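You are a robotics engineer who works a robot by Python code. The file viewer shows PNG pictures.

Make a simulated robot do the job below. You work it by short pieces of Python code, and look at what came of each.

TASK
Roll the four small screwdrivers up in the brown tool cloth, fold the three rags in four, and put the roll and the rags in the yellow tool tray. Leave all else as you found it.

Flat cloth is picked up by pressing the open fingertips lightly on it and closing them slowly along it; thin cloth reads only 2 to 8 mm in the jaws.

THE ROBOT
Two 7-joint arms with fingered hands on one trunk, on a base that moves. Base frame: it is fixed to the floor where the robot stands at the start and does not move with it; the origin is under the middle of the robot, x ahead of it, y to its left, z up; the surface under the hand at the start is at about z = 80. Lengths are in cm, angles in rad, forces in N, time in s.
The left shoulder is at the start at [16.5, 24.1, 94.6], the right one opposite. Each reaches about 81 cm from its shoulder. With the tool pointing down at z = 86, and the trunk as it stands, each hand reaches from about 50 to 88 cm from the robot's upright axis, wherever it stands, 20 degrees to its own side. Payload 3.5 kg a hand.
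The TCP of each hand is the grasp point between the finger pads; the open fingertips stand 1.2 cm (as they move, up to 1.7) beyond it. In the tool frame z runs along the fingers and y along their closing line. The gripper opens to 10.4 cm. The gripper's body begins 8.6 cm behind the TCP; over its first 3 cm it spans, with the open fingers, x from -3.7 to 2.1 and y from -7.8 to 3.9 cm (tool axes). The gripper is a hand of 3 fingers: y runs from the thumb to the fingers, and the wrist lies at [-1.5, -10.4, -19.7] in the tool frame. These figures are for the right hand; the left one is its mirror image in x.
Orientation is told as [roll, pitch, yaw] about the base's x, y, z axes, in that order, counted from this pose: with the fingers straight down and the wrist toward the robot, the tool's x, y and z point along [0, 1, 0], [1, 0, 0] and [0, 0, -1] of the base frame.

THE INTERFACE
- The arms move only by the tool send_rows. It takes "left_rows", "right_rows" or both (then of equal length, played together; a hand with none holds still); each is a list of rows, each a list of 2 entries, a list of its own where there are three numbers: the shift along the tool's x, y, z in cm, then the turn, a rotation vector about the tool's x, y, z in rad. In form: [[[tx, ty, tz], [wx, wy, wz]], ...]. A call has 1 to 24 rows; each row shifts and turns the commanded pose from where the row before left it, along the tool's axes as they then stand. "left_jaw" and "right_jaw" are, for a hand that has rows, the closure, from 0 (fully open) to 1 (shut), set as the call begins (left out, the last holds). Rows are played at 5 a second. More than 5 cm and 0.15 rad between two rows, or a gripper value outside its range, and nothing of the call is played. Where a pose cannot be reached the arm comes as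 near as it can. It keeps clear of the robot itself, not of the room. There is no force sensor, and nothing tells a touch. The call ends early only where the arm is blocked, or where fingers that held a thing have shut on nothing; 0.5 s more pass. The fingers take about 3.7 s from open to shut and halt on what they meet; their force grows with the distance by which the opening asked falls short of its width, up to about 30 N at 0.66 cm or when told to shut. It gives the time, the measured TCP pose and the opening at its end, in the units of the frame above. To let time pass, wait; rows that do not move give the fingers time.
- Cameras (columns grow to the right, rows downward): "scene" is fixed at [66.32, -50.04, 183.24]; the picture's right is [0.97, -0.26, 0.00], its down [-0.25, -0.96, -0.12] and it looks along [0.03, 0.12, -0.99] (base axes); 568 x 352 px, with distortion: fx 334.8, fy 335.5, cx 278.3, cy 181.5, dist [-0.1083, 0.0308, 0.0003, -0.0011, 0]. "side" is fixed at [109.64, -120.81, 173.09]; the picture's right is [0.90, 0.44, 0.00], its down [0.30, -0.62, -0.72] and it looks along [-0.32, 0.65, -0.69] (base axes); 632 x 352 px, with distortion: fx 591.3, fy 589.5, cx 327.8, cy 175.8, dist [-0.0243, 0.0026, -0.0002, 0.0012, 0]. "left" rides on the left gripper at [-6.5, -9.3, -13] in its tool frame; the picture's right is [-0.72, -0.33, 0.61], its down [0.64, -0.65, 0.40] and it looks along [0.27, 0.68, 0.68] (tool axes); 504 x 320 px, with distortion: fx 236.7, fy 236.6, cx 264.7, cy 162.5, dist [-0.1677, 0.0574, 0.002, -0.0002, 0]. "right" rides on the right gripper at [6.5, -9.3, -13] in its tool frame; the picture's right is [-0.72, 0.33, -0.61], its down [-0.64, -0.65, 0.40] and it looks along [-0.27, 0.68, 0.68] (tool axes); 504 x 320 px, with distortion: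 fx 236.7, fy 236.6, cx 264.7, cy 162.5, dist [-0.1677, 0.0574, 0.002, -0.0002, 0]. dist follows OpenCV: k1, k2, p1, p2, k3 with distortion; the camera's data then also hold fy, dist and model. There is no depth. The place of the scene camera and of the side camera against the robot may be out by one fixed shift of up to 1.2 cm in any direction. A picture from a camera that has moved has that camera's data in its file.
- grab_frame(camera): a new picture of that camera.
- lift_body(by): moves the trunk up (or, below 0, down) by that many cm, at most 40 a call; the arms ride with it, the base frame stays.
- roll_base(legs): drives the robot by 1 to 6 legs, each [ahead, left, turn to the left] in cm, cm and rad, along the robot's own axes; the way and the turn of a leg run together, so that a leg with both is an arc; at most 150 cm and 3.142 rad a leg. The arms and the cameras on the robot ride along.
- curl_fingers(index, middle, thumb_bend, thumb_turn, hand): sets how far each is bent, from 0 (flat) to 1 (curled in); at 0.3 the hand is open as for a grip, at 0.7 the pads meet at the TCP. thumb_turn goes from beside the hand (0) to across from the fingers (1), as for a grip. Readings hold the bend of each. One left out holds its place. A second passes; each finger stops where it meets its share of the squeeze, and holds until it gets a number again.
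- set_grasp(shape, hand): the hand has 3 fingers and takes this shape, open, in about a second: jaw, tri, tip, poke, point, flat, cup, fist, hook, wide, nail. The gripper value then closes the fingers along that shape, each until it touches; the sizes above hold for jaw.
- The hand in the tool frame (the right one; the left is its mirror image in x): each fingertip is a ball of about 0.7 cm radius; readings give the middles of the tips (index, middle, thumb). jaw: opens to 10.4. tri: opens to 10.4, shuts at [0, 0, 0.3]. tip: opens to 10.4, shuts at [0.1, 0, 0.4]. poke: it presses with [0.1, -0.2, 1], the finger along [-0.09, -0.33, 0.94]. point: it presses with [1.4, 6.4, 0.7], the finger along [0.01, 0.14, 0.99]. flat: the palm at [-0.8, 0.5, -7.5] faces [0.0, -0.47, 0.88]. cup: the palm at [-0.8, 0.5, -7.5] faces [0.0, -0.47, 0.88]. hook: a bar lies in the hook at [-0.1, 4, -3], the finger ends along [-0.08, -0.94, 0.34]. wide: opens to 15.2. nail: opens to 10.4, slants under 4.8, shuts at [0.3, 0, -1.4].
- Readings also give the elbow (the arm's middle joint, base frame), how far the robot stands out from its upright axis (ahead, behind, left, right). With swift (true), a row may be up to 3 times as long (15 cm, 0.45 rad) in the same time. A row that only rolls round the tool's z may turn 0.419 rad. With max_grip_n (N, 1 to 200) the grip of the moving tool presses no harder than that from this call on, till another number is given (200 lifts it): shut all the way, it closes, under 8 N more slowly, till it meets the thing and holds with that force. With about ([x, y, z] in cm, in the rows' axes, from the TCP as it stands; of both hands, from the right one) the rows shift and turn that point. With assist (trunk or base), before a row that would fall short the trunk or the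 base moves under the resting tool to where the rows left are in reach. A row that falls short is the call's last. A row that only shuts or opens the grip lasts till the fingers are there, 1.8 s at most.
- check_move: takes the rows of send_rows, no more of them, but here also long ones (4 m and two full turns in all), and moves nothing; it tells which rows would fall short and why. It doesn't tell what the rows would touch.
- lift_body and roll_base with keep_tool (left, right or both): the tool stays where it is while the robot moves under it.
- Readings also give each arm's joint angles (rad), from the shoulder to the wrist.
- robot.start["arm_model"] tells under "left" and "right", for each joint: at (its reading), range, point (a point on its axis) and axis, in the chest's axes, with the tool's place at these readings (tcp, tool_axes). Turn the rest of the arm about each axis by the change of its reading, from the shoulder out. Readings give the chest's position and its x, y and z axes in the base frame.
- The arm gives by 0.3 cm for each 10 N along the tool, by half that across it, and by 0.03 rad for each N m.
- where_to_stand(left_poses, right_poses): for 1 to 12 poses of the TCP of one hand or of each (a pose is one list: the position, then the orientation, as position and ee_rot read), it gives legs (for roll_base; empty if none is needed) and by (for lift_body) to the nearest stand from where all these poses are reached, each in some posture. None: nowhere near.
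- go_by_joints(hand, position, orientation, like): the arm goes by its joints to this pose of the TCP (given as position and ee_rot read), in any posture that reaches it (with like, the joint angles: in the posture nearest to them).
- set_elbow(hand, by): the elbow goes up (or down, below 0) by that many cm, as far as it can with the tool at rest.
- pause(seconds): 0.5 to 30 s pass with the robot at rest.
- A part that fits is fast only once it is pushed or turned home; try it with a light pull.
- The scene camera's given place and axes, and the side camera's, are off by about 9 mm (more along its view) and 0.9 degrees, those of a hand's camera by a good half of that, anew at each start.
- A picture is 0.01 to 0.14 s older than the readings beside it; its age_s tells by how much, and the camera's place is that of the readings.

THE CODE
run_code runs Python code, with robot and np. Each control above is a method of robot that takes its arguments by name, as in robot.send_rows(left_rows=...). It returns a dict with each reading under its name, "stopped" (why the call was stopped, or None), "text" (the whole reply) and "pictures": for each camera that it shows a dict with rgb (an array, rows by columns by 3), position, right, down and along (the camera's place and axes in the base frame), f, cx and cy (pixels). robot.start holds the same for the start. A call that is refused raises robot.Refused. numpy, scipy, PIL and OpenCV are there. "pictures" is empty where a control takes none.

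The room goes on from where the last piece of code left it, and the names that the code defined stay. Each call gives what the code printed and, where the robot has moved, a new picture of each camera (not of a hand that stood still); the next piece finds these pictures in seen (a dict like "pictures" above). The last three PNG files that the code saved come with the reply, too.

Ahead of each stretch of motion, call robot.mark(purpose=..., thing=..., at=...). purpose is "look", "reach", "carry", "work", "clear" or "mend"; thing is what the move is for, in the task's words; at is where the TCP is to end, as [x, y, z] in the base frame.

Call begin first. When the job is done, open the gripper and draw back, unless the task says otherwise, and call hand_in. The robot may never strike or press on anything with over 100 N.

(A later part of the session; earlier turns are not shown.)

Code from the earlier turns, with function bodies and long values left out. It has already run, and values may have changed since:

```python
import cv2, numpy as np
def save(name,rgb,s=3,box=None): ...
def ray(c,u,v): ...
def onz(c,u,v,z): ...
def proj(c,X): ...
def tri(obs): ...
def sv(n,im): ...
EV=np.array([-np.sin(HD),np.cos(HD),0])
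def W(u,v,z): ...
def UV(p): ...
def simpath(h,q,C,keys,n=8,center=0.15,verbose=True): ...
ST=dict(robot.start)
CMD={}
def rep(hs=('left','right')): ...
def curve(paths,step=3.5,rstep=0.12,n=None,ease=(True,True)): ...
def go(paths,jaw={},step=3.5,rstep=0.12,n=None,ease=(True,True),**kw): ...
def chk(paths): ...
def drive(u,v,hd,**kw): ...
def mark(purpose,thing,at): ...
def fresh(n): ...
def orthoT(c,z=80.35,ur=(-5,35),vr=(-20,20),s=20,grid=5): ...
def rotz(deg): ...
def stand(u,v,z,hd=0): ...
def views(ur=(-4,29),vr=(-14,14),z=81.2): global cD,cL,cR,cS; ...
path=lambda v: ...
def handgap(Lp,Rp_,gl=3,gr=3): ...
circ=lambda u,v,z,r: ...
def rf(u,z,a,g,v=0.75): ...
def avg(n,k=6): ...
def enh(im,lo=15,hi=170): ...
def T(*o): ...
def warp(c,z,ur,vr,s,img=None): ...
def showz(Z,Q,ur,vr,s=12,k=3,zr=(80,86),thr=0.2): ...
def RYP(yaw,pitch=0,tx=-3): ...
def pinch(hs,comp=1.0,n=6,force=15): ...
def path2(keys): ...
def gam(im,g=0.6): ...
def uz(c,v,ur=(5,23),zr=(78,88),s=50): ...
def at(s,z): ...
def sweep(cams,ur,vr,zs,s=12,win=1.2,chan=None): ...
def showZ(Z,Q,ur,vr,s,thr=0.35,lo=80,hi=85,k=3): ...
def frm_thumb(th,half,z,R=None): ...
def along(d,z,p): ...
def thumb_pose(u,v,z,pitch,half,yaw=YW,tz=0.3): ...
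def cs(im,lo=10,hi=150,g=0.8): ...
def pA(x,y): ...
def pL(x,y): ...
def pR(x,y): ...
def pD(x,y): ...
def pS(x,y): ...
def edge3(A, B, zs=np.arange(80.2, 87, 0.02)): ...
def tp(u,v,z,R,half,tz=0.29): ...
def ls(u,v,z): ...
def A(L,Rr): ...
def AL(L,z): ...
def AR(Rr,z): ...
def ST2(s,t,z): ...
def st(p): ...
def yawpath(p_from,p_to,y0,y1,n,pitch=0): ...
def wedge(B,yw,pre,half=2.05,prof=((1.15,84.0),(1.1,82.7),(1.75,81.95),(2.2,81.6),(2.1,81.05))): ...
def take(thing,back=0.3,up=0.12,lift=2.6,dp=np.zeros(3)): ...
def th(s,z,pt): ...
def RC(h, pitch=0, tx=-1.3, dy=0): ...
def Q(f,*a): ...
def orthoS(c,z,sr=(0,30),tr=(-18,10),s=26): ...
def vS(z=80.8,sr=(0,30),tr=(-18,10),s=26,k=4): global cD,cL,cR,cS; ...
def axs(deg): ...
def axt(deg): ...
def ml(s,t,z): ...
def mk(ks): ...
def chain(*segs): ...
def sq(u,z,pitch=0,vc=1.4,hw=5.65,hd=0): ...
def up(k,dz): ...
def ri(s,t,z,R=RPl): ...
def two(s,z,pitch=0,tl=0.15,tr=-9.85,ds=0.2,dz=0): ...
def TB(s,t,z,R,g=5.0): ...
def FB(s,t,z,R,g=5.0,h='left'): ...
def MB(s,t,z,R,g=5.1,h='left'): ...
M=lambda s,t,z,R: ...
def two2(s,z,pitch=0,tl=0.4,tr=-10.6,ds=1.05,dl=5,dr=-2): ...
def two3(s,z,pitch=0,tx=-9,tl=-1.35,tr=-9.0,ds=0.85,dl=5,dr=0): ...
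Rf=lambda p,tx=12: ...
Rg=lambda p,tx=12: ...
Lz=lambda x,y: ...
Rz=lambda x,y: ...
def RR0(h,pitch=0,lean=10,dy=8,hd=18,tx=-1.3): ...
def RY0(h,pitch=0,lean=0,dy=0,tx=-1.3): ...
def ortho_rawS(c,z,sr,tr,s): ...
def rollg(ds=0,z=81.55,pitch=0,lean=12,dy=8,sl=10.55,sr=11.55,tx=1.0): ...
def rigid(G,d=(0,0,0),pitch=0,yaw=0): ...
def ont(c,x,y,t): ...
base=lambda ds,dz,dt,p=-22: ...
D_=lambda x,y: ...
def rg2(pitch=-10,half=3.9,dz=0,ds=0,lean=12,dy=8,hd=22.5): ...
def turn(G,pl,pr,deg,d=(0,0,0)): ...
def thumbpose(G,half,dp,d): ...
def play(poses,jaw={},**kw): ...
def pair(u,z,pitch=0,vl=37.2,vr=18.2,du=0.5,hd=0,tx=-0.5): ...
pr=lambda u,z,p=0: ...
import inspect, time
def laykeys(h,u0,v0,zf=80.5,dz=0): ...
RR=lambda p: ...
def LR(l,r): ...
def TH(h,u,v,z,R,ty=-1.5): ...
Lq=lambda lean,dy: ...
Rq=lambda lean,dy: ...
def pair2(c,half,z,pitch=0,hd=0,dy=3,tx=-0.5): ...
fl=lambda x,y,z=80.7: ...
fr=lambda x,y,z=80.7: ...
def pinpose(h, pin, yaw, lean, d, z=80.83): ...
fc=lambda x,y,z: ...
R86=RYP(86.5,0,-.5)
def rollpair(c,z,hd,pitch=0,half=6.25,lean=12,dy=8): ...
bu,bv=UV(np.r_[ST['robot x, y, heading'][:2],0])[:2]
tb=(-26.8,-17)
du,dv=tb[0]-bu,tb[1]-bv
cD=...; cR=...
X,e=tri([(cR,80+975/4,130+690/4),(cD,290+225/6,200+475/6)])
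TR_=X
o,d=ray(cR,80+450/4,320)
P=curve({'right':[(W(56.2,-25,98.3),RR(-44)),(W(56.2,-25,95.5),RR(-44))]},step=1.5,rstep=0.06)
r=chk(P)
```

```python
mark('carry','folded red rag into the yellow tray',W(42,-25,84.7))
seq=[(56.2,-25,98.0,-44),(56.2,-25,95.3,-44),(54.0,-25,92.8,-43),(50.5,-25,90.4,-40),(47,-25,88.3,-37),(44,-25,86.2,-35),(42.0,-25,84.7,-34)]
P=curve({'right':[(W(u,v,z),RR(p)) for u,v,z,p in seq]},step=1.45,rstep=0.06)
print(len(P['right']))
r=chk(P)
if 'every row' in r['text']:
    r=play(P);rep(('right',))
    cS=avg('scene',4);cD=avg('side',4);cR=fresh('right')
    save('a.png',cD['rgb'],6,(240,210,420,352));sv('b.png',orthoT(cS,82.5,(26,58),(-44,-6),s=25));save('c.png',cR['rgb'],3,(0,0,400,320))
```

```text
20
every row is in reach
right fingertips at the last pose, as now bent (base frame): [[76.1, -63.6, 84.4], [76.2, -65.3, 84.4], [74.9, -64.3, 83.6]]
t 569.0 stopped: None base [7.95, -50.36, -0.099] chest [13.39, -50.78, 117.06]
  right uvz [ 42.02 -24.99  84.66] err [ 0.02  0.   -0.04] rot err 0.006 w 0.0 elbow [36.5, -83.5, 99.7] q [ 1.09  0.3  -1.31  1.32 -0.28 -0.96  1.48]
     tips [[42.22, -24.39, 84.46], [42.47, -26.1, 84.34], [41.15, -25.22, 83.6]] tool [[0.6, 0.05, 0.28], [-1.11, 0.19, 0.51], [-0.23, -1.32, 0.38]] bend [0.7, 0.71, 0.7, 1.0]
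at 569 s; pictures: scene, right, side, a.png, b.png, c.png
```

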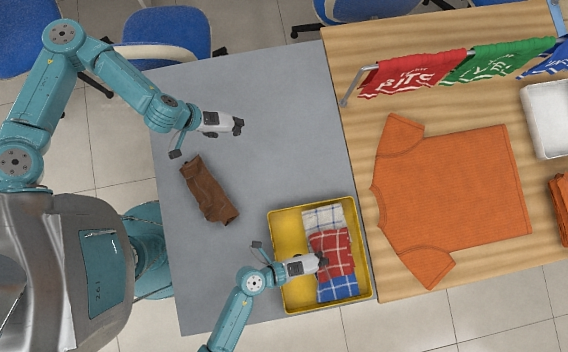

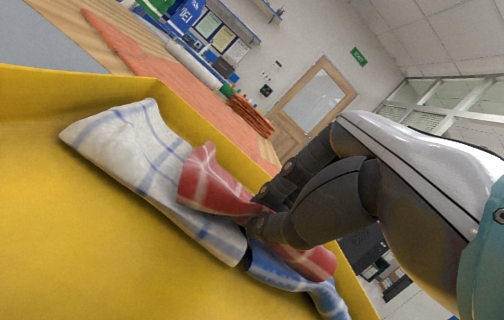

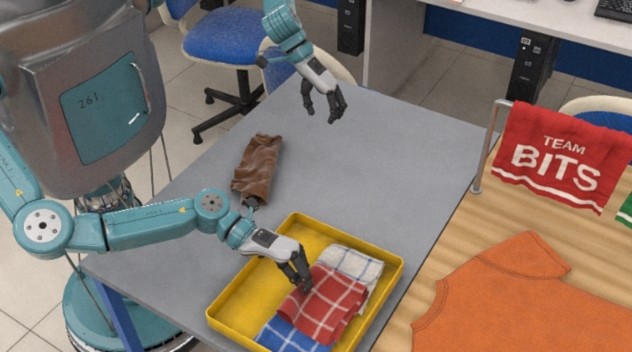

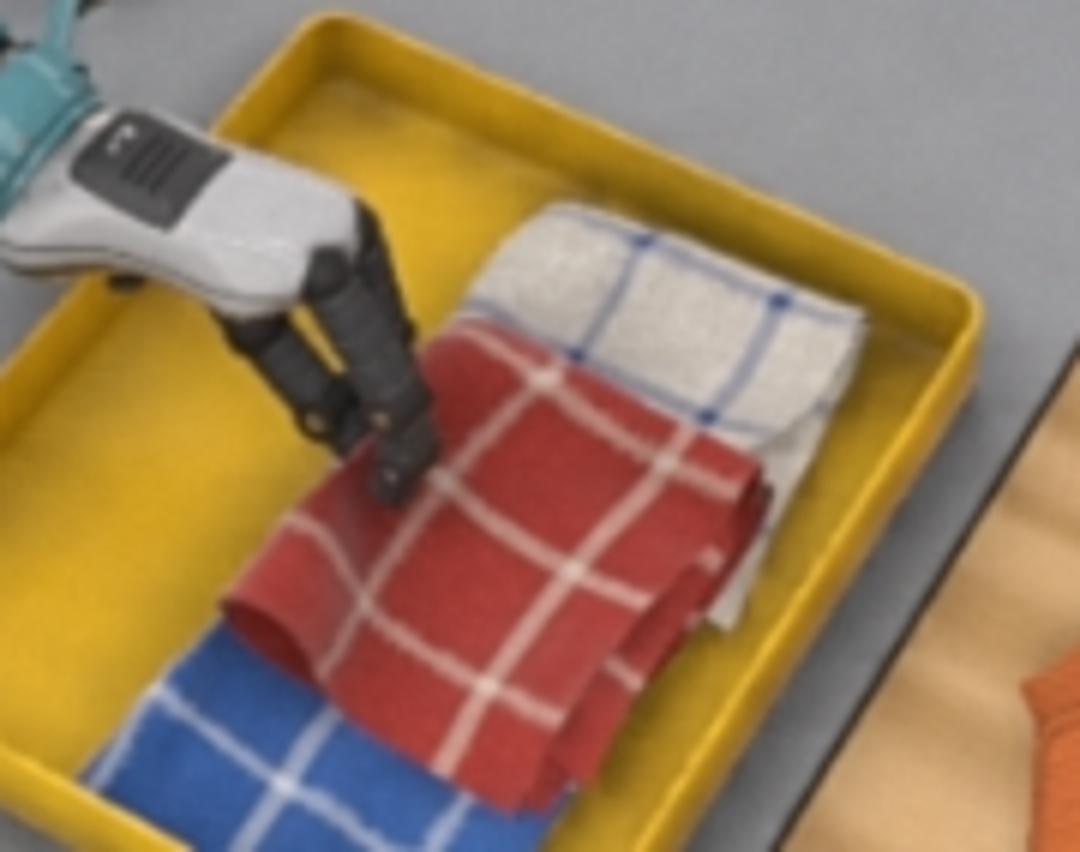

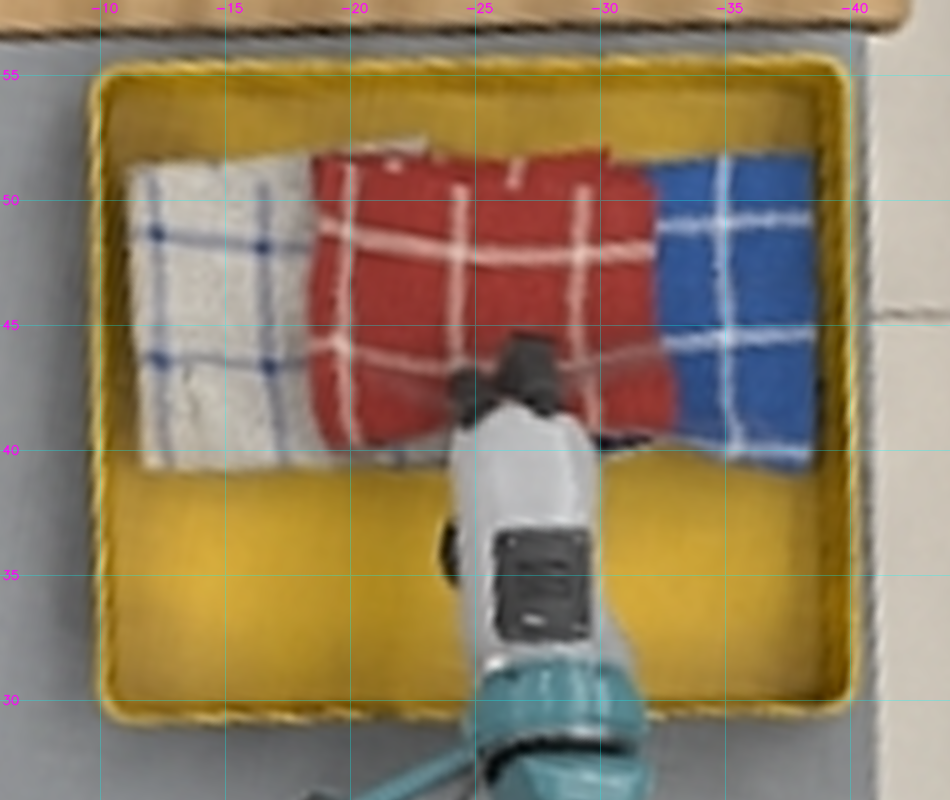

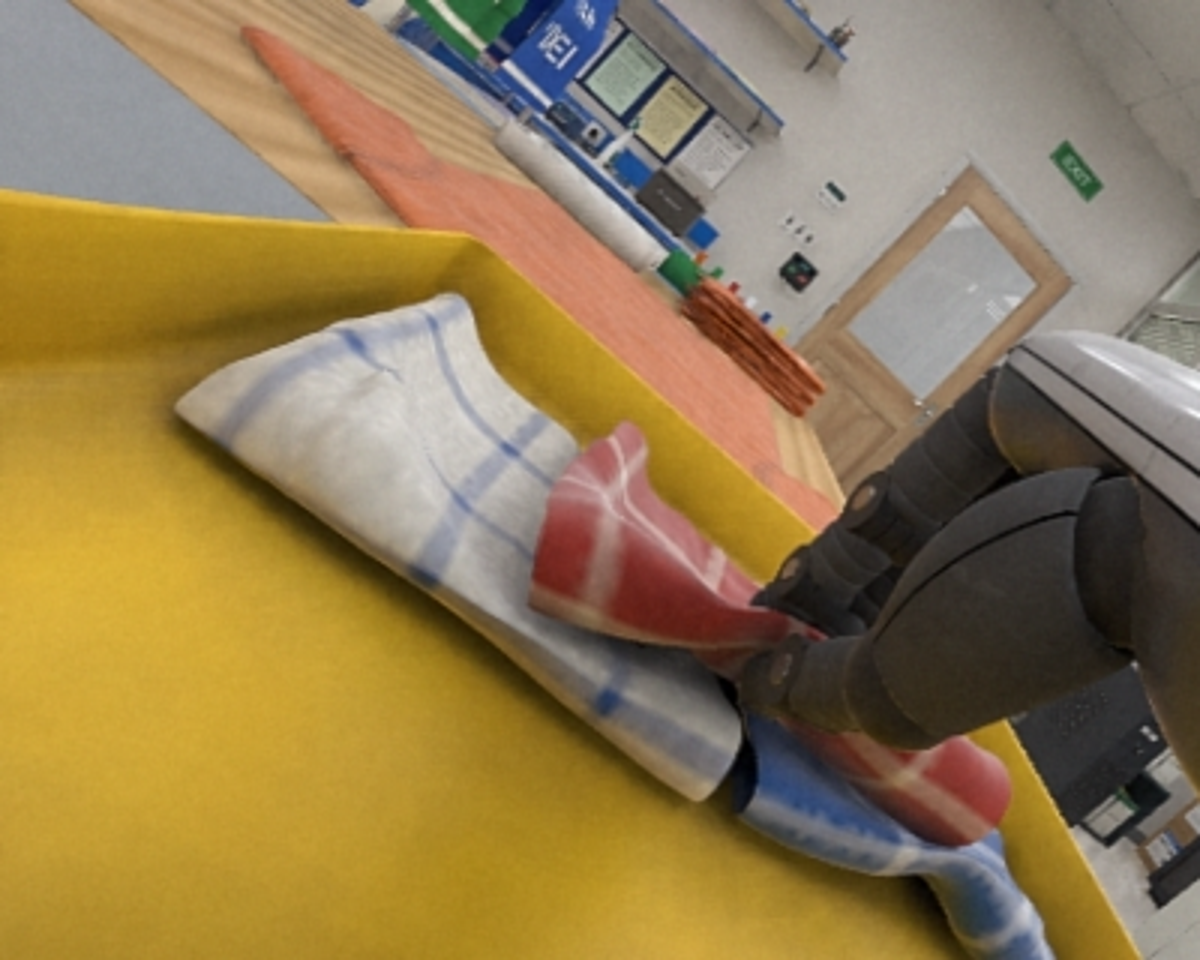

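```python
mark('carry','folded red rag into the yellow tray',W(43.2,-25,84.6))
r=go({'right':[(W(43.2,-25,84.6),RR(-34))]},n=3,ease=(False,False))
cS=avg('scene',4);cD=avg('side',4);cR=fresh('right')
save('a.png',cD['rgb'],6,(240,210,420,352));sv('b.png',orthoT(cS,82.5,(26,58),(-44,-6),s=25));save('c.png',cR['rgb'],3,(0,0,400,320))
```

```text
at 570 s; pictures: scene, right, side, a.png, b.png, c.png
```

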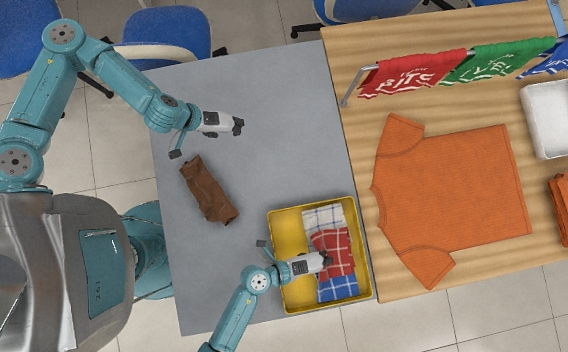

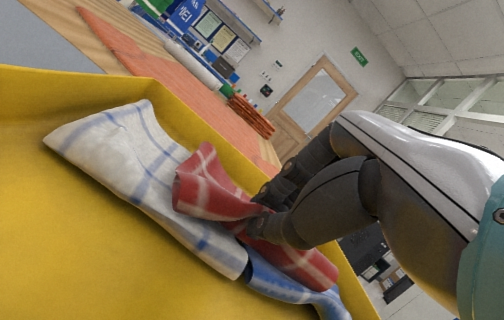

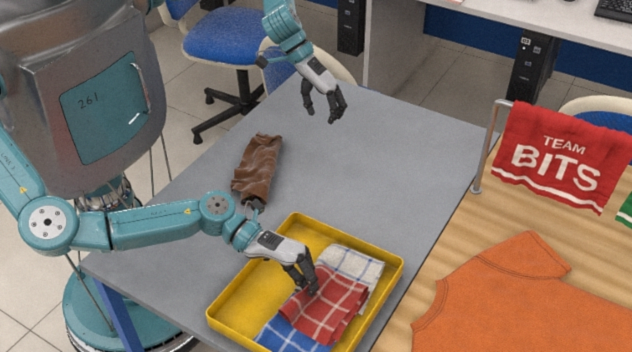

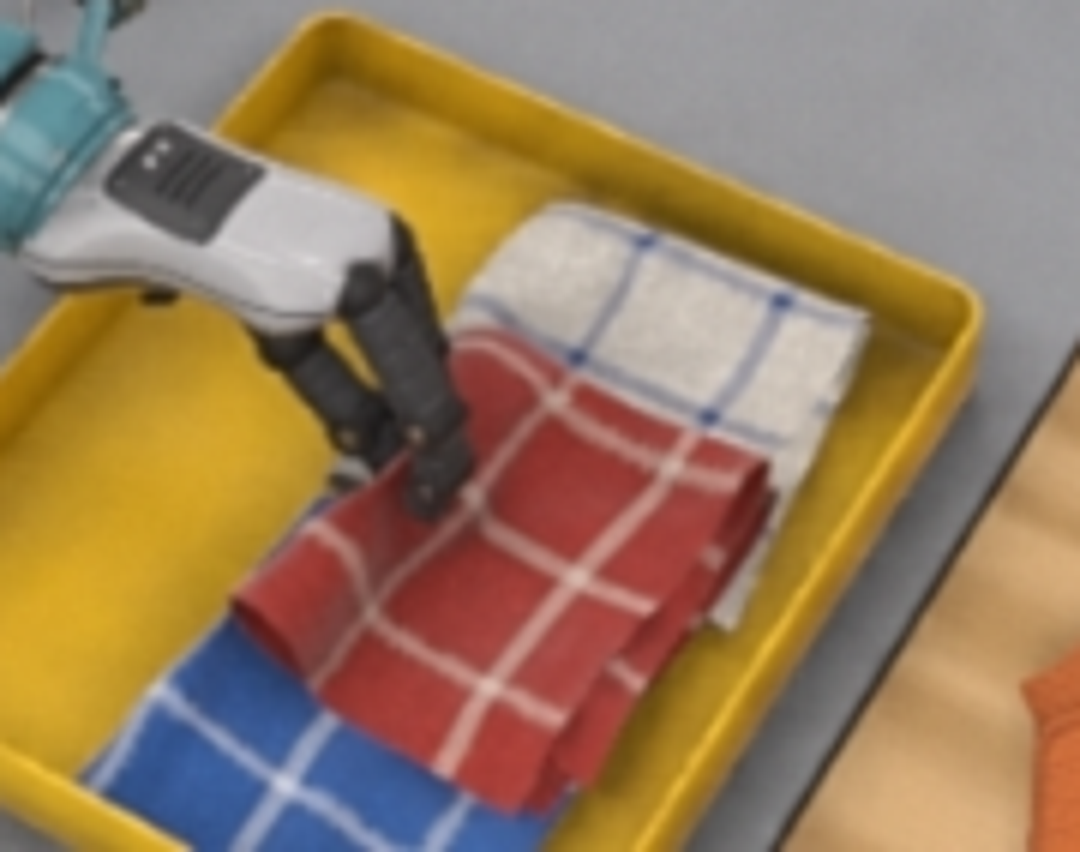

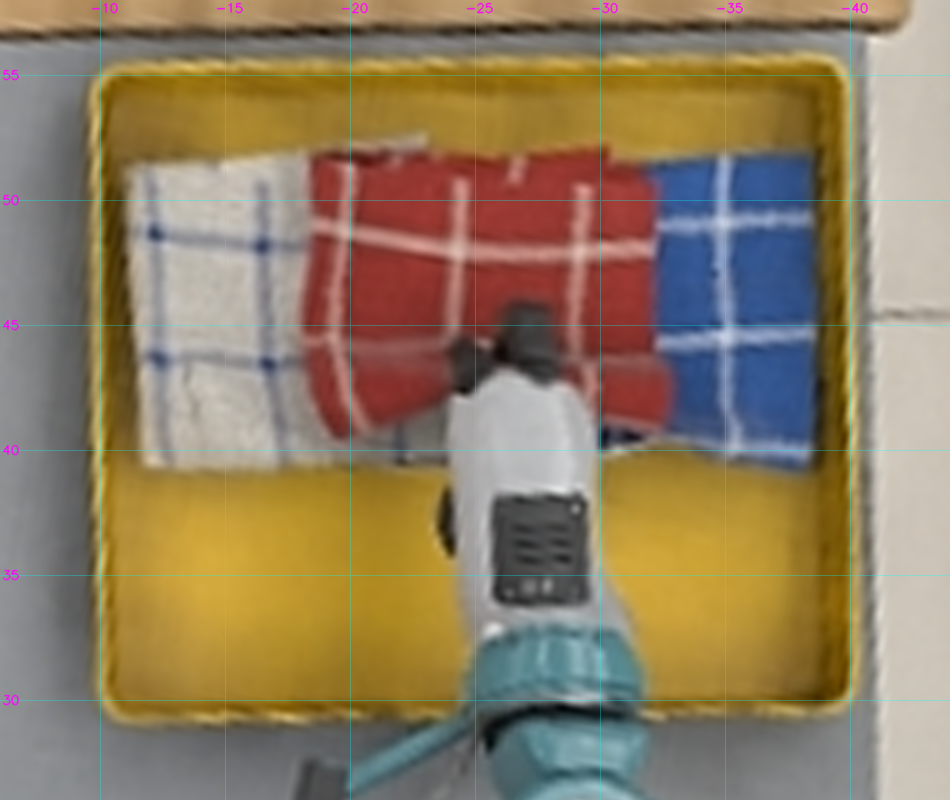

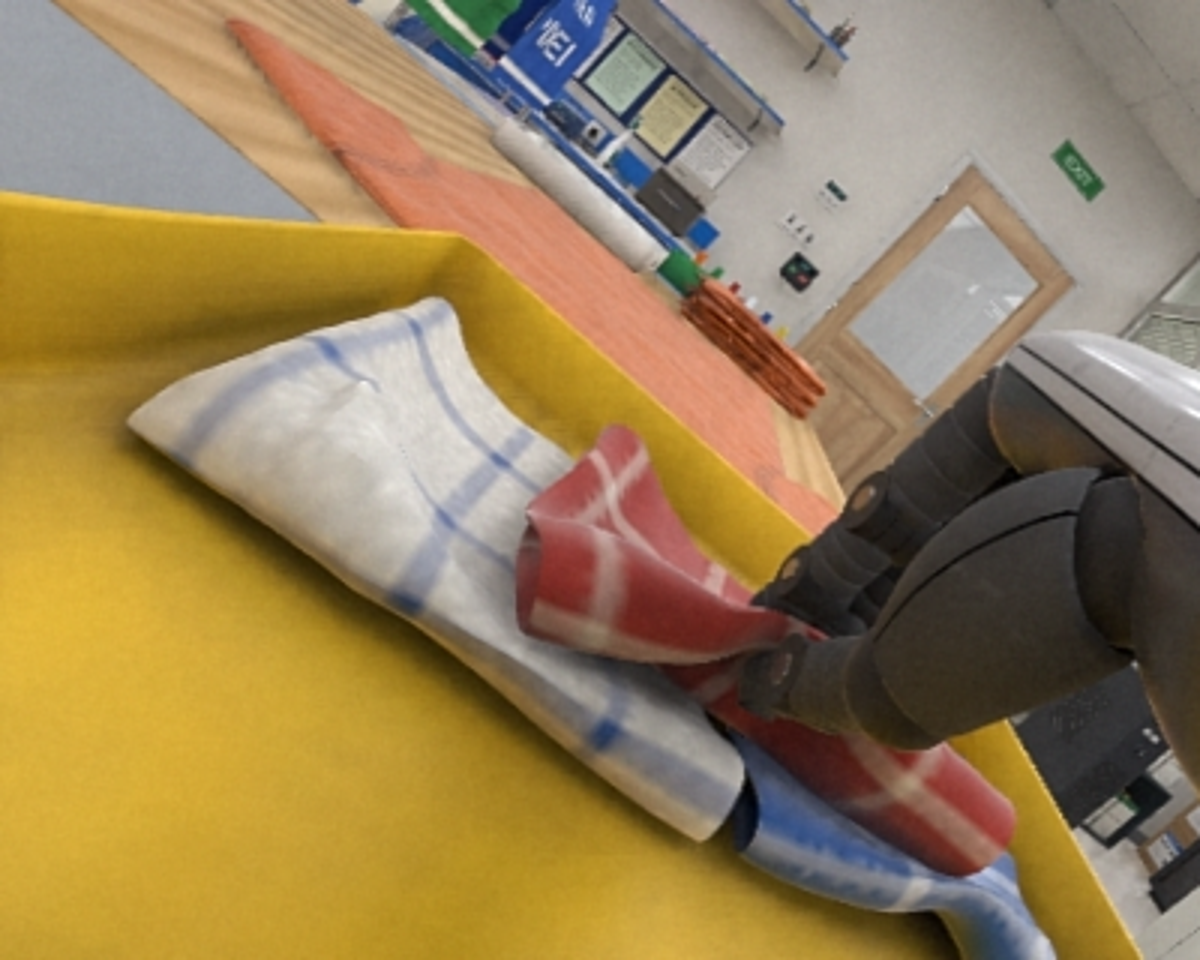

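```python
mark('carry','folded red rag into the yellow tray',W(41.5,-25,84.2))
r=go({'right':[(W(41.5,-25,84.2),RR(-37))]},n=4,ease=(False,False))
mark('clear','red rag',W(38.6,-24,89))
u0=41.5
seq=[(-0.05,84.3,-36),(-0.2,84.4,-34),(-0.6,84.5,-31),(-2.0,84.7,-26),(-3.0,86.0,-19)]
P={'right':[(W(u0+a_,-25,z),RR(p)) for a_,z,p in seq]+[(W(u0-3.3,-24.6,88),RR(-13)),(W(u0-4,-23.5,89.7),RR(-8))]}
r=play(P,{'right':0.62});rep(('right',))
cS=avg('scene',4);cD=avg('side',4);cR=fresh('right')
save('a.png',cD['rgb'],6,(240,210,420,352));sv('b.png',orthoT(cS,82.5,(26,58),(-44,-6),s=25));save('c.png',cR['rgb'],3,(0,0,400,320))
```

```text
t 573.0 stopped: None base [7.95, -50.36, -0.099] chest [13.39, -50.79, 117.08]
  right uvz [ 37.61 -23.49  89.72] err [0.11 0.   0.02] rot err 0.003 w 3.89 elbow [39.69, -83.5, 105.2] q [ 1.3   0.29 -1.23  1.42  0.44 -1.29  1.08]
     tips [[40.37, -22.91, 89.71], [40.38, -24.61, 89.77], [34.86, -23.47, 88.91]] tool [[0.58, 2.72, 0.42], [-1.12, 2.74, 0.36], [0.02, -2.84, 0.39]] bend [0.55, 0.55, 0.56, 1.0]
at 573 s; pictures: scene, right, side, a.png, b.png, c.png
```

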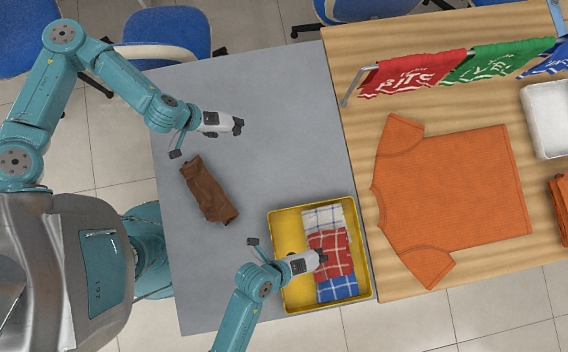

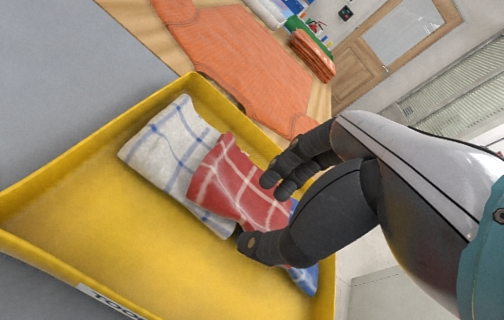

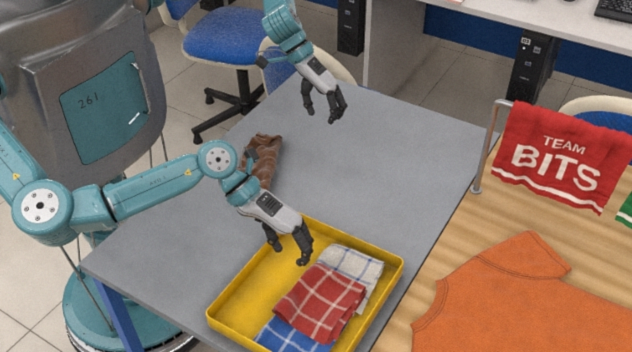

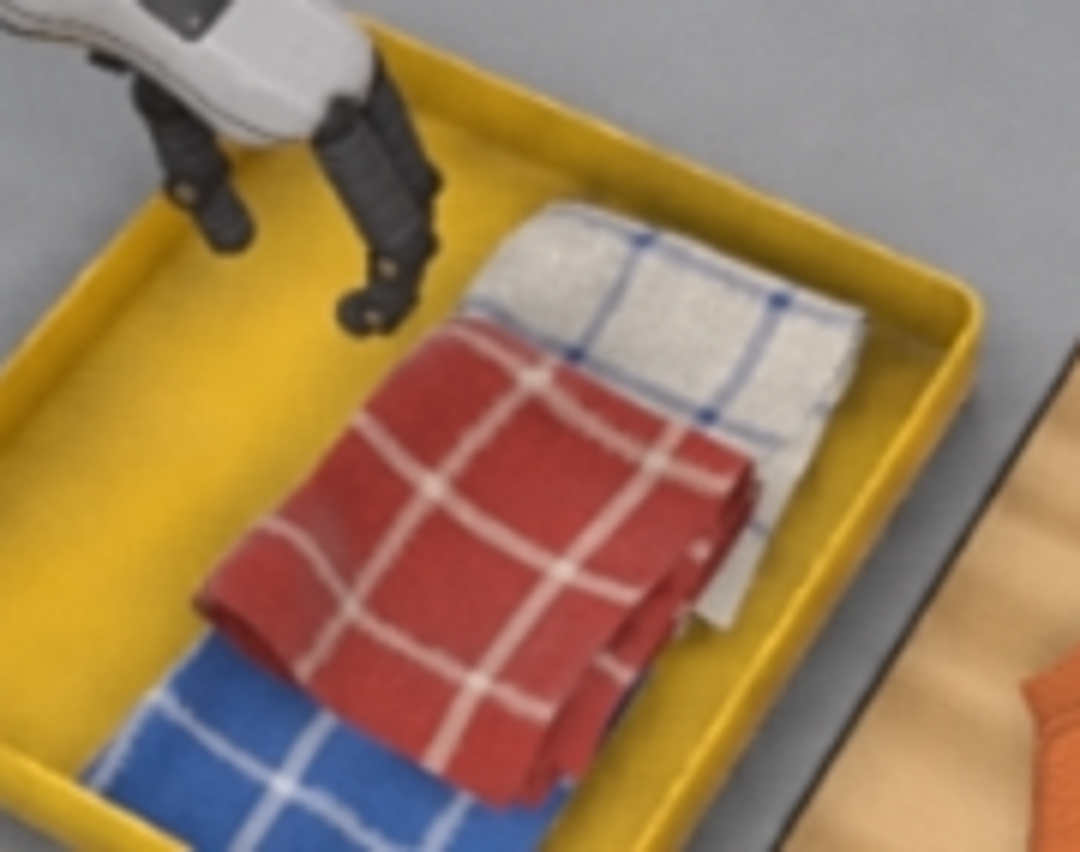

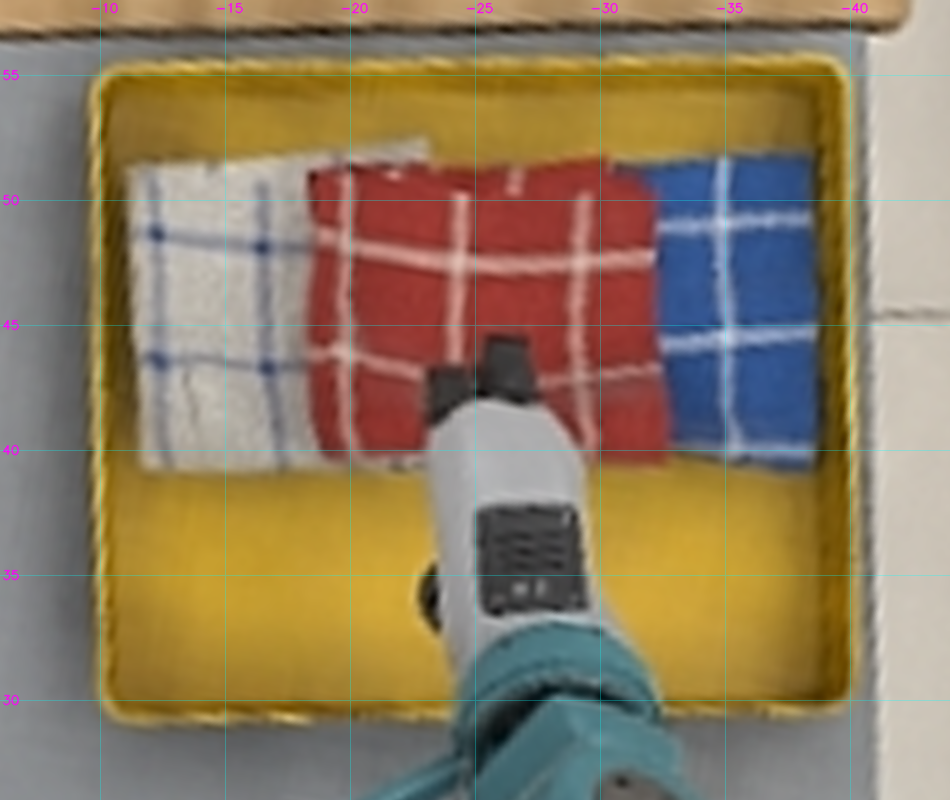

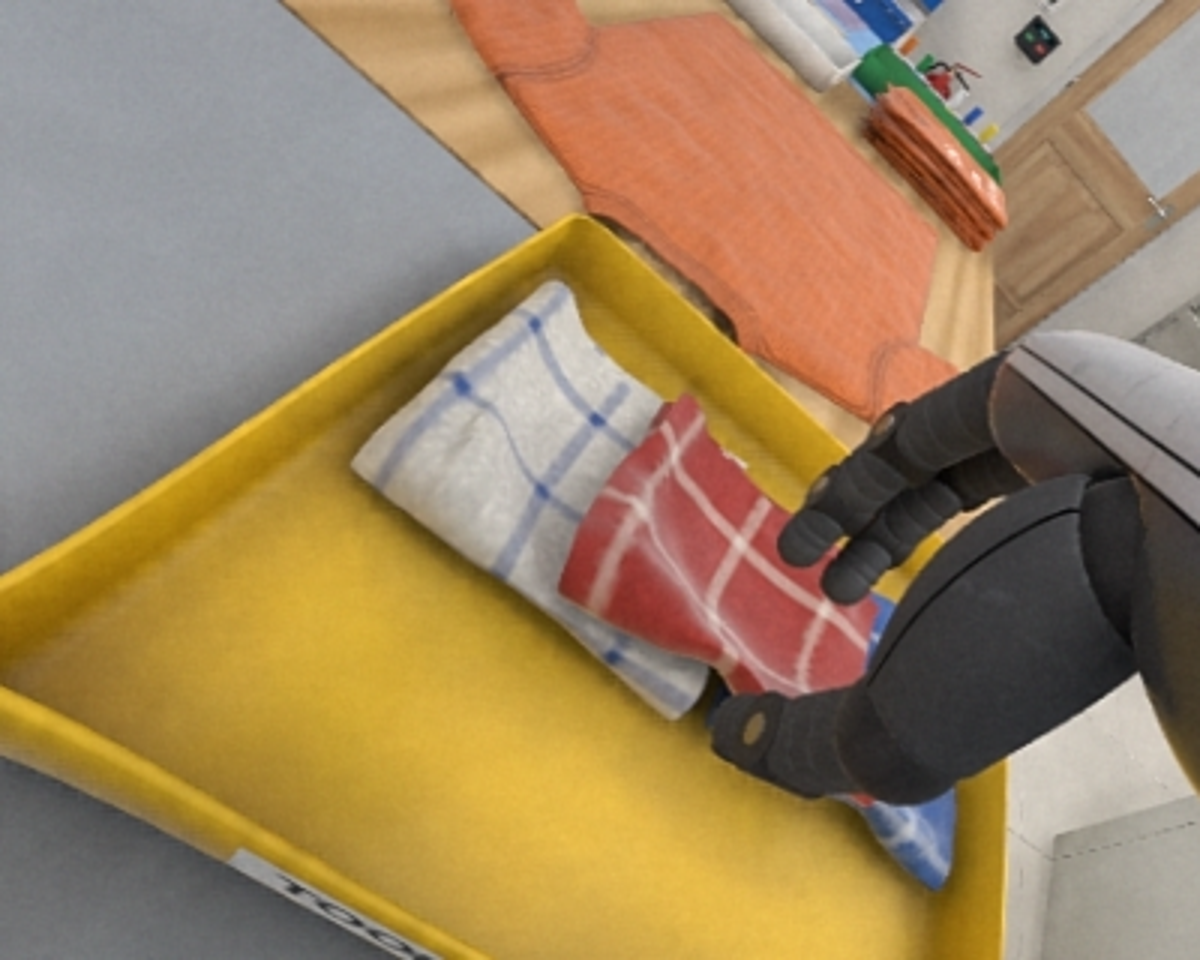

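```python
bu,bv=UV(np.r_[ST['robot x, y, heading'][:2],0])[:2];tb=(-37.5,-12.5)
du,dv=tb[0]-bu,tb[1]-bv;print(bu,bv,du,dv)
kpre=rollpair((13-du,0-dv),88,24,-4)
print(handgap(kpre['left'],kpre['right'],4,4))
mark('reach','the roll',W(15.5,-5.7,88))
P=curve({'right':[(W(32,-18,90),RR0('right',-6,6,4,10)),kpre['right']],'left':[(W(21,8,90),RR0('left',-2,6,4,10)),kpre['left']]},step=2.8,rstep=0.1,ease=(False,True))
print(len(P['left']),[handgap(a_,b_,4,4)[0] for a_,b_ in zip(P['left'],P['right'])])
r=chk(P)
if 'every row' in r['text']:
    r=play(P,{'right':0.33,'left':0.33})
    r=drive(tb[0],tb[1],0);rep()
    views((0,28),(-16,16),81.5)
```

```text
-26.886522559023742 -17.368275812040388 -10.613477440976258 4.8682758120403875
(2.6, 13, 13)
8 [19.8, 17.0, 14.1, 11.1, 8.1, 5.3, 3.5, 2.6]
every row is in reach
left fingertips at the last pose, as now bent (base frame): [[60.2, -36.7, 88.0], [59.9, -35.0, 87.7], [54.7, -37.1, 87.3]]
right fingertips at the last pose, as now bent (base frame): [[63.5, -46.6, 88.0], [64.3, -48.1, 87.7], [58.9, -49.6, 87.4]]
t 576.4 stopped: None base [-2.4, -44.62, -0.09] chest [3.23, -44.93, 117.1]
  left uvz [10.39  6.1  87.98] err [0. 0. 0.] rot err 0.000 w 7.19 elbow [25.7, -1.0, 103.5] q [ 1.    0.89 -1.19  2.29  0.33 -1.5   1.6 ]
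     tips [[14.46, 6.69, 88.18], [14.19, 8.26, 87.9], [6.4, 4.86, 87.12]] tool [[-0.53, 4.06, 0.41], [1.08, 4.22, 0.41], [0.03, -4.25, 0.34]] bend [0.43, 0.43, 0.42, 0.99]
  right uvz [15.58 -5.34 88.05] err [0. 0. 0.] rot err 0.000 w 6.87 elbow [28.6, -76.9, 102.4] q [ 1.2   0.27 -1.25  1.63  0.7  -1.03  0.8 ]
     tips [[18.72, -2.61, 88.31], [19.68, -3.96, 87.99], [12.01, -7.57, 87.19]] tool [[0.58, 4.12, 0.36], [-1.11, 4.17, 0.36], [-0.05, -4.28, 0.34]] bend [0.44, 0.43, 0.44, 0.99]
at 576 s; pictures: scene, right, left, side, a.png, b.png
```

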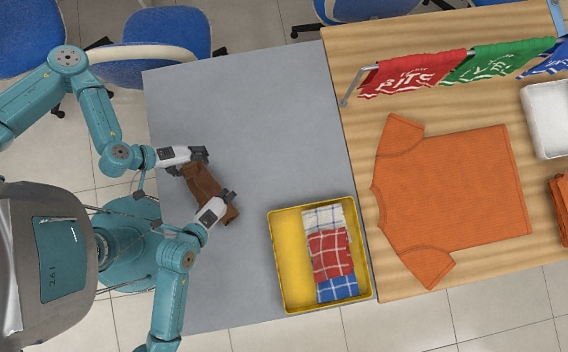

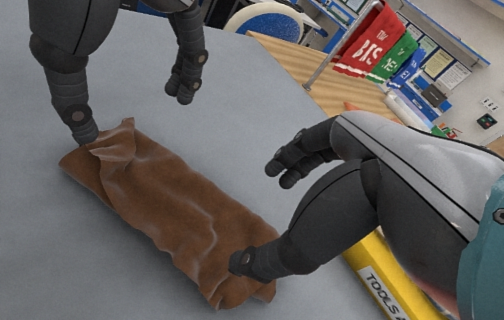

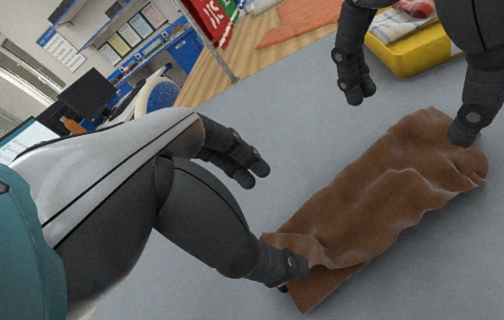

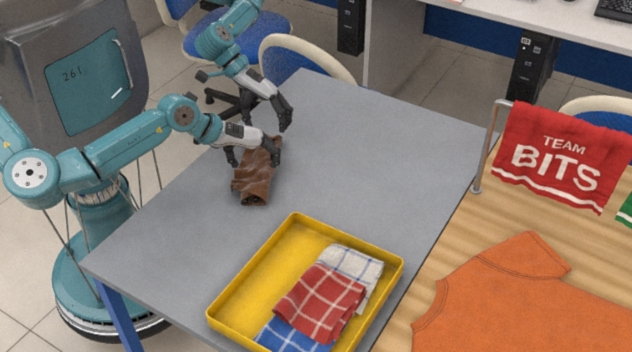

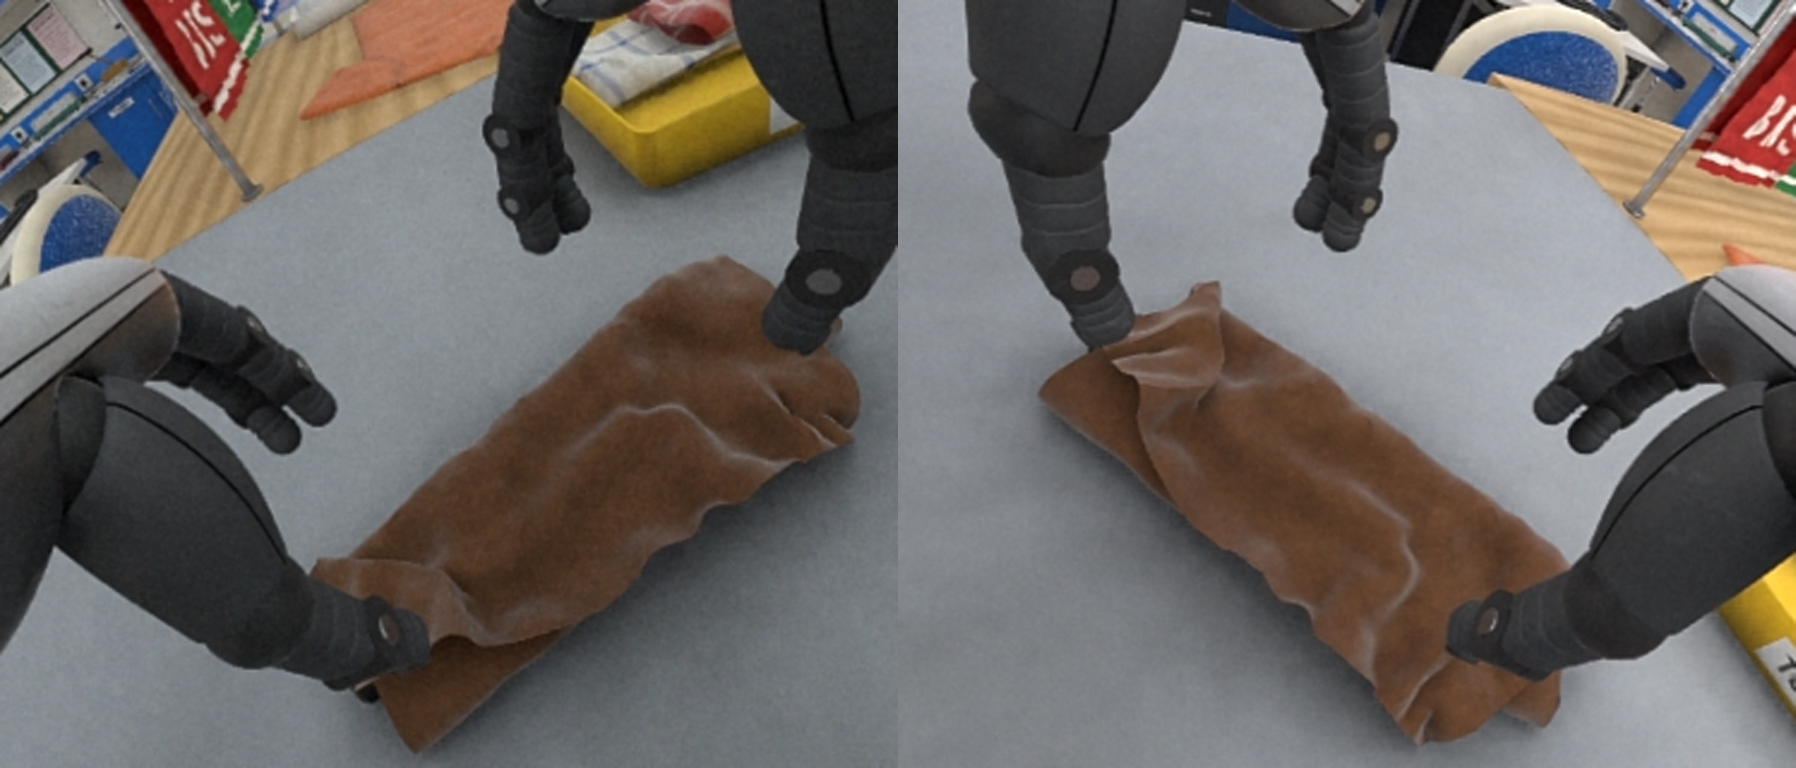

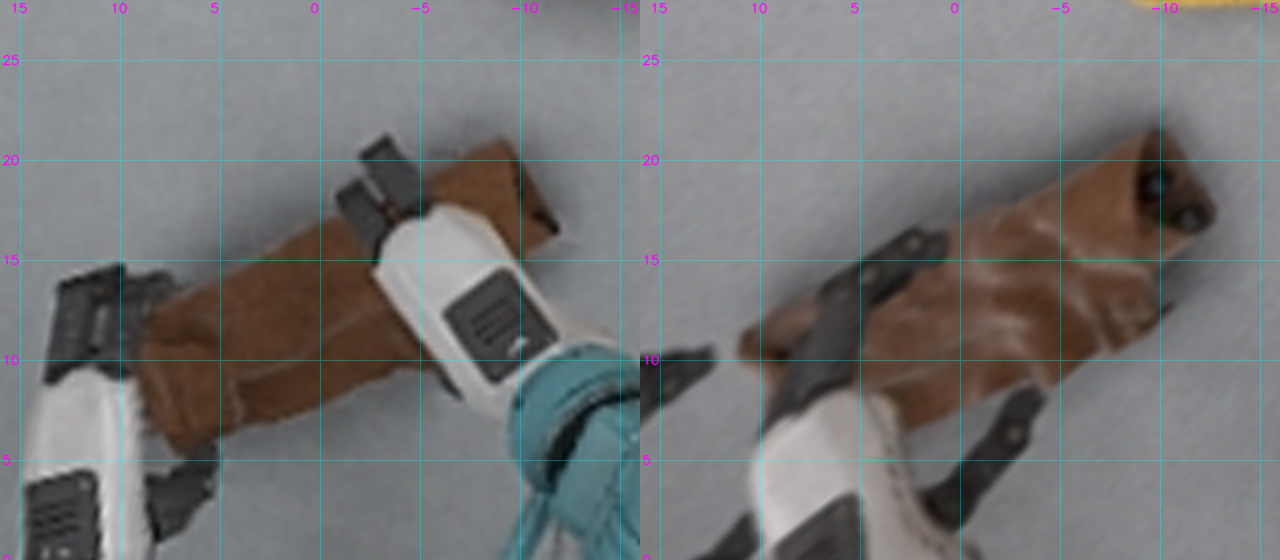

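```python
cL=avg('left',6);cR=avg('right',6);cD=avg('side',8);cS=avg('scene',8)
save('a.png',cs(cL['rgb'],10,150,0.8),5,(240,90,504,320));save('b.png',cs(cR['rgb'],10,170,0.8),5,(40,100,304,320))
save('c.png',cs(cD['rgb'],10,170,0.8),12,(215,125,305,220))
```

```text
at 576 s; pictures: a.png, b.png, c.png
```

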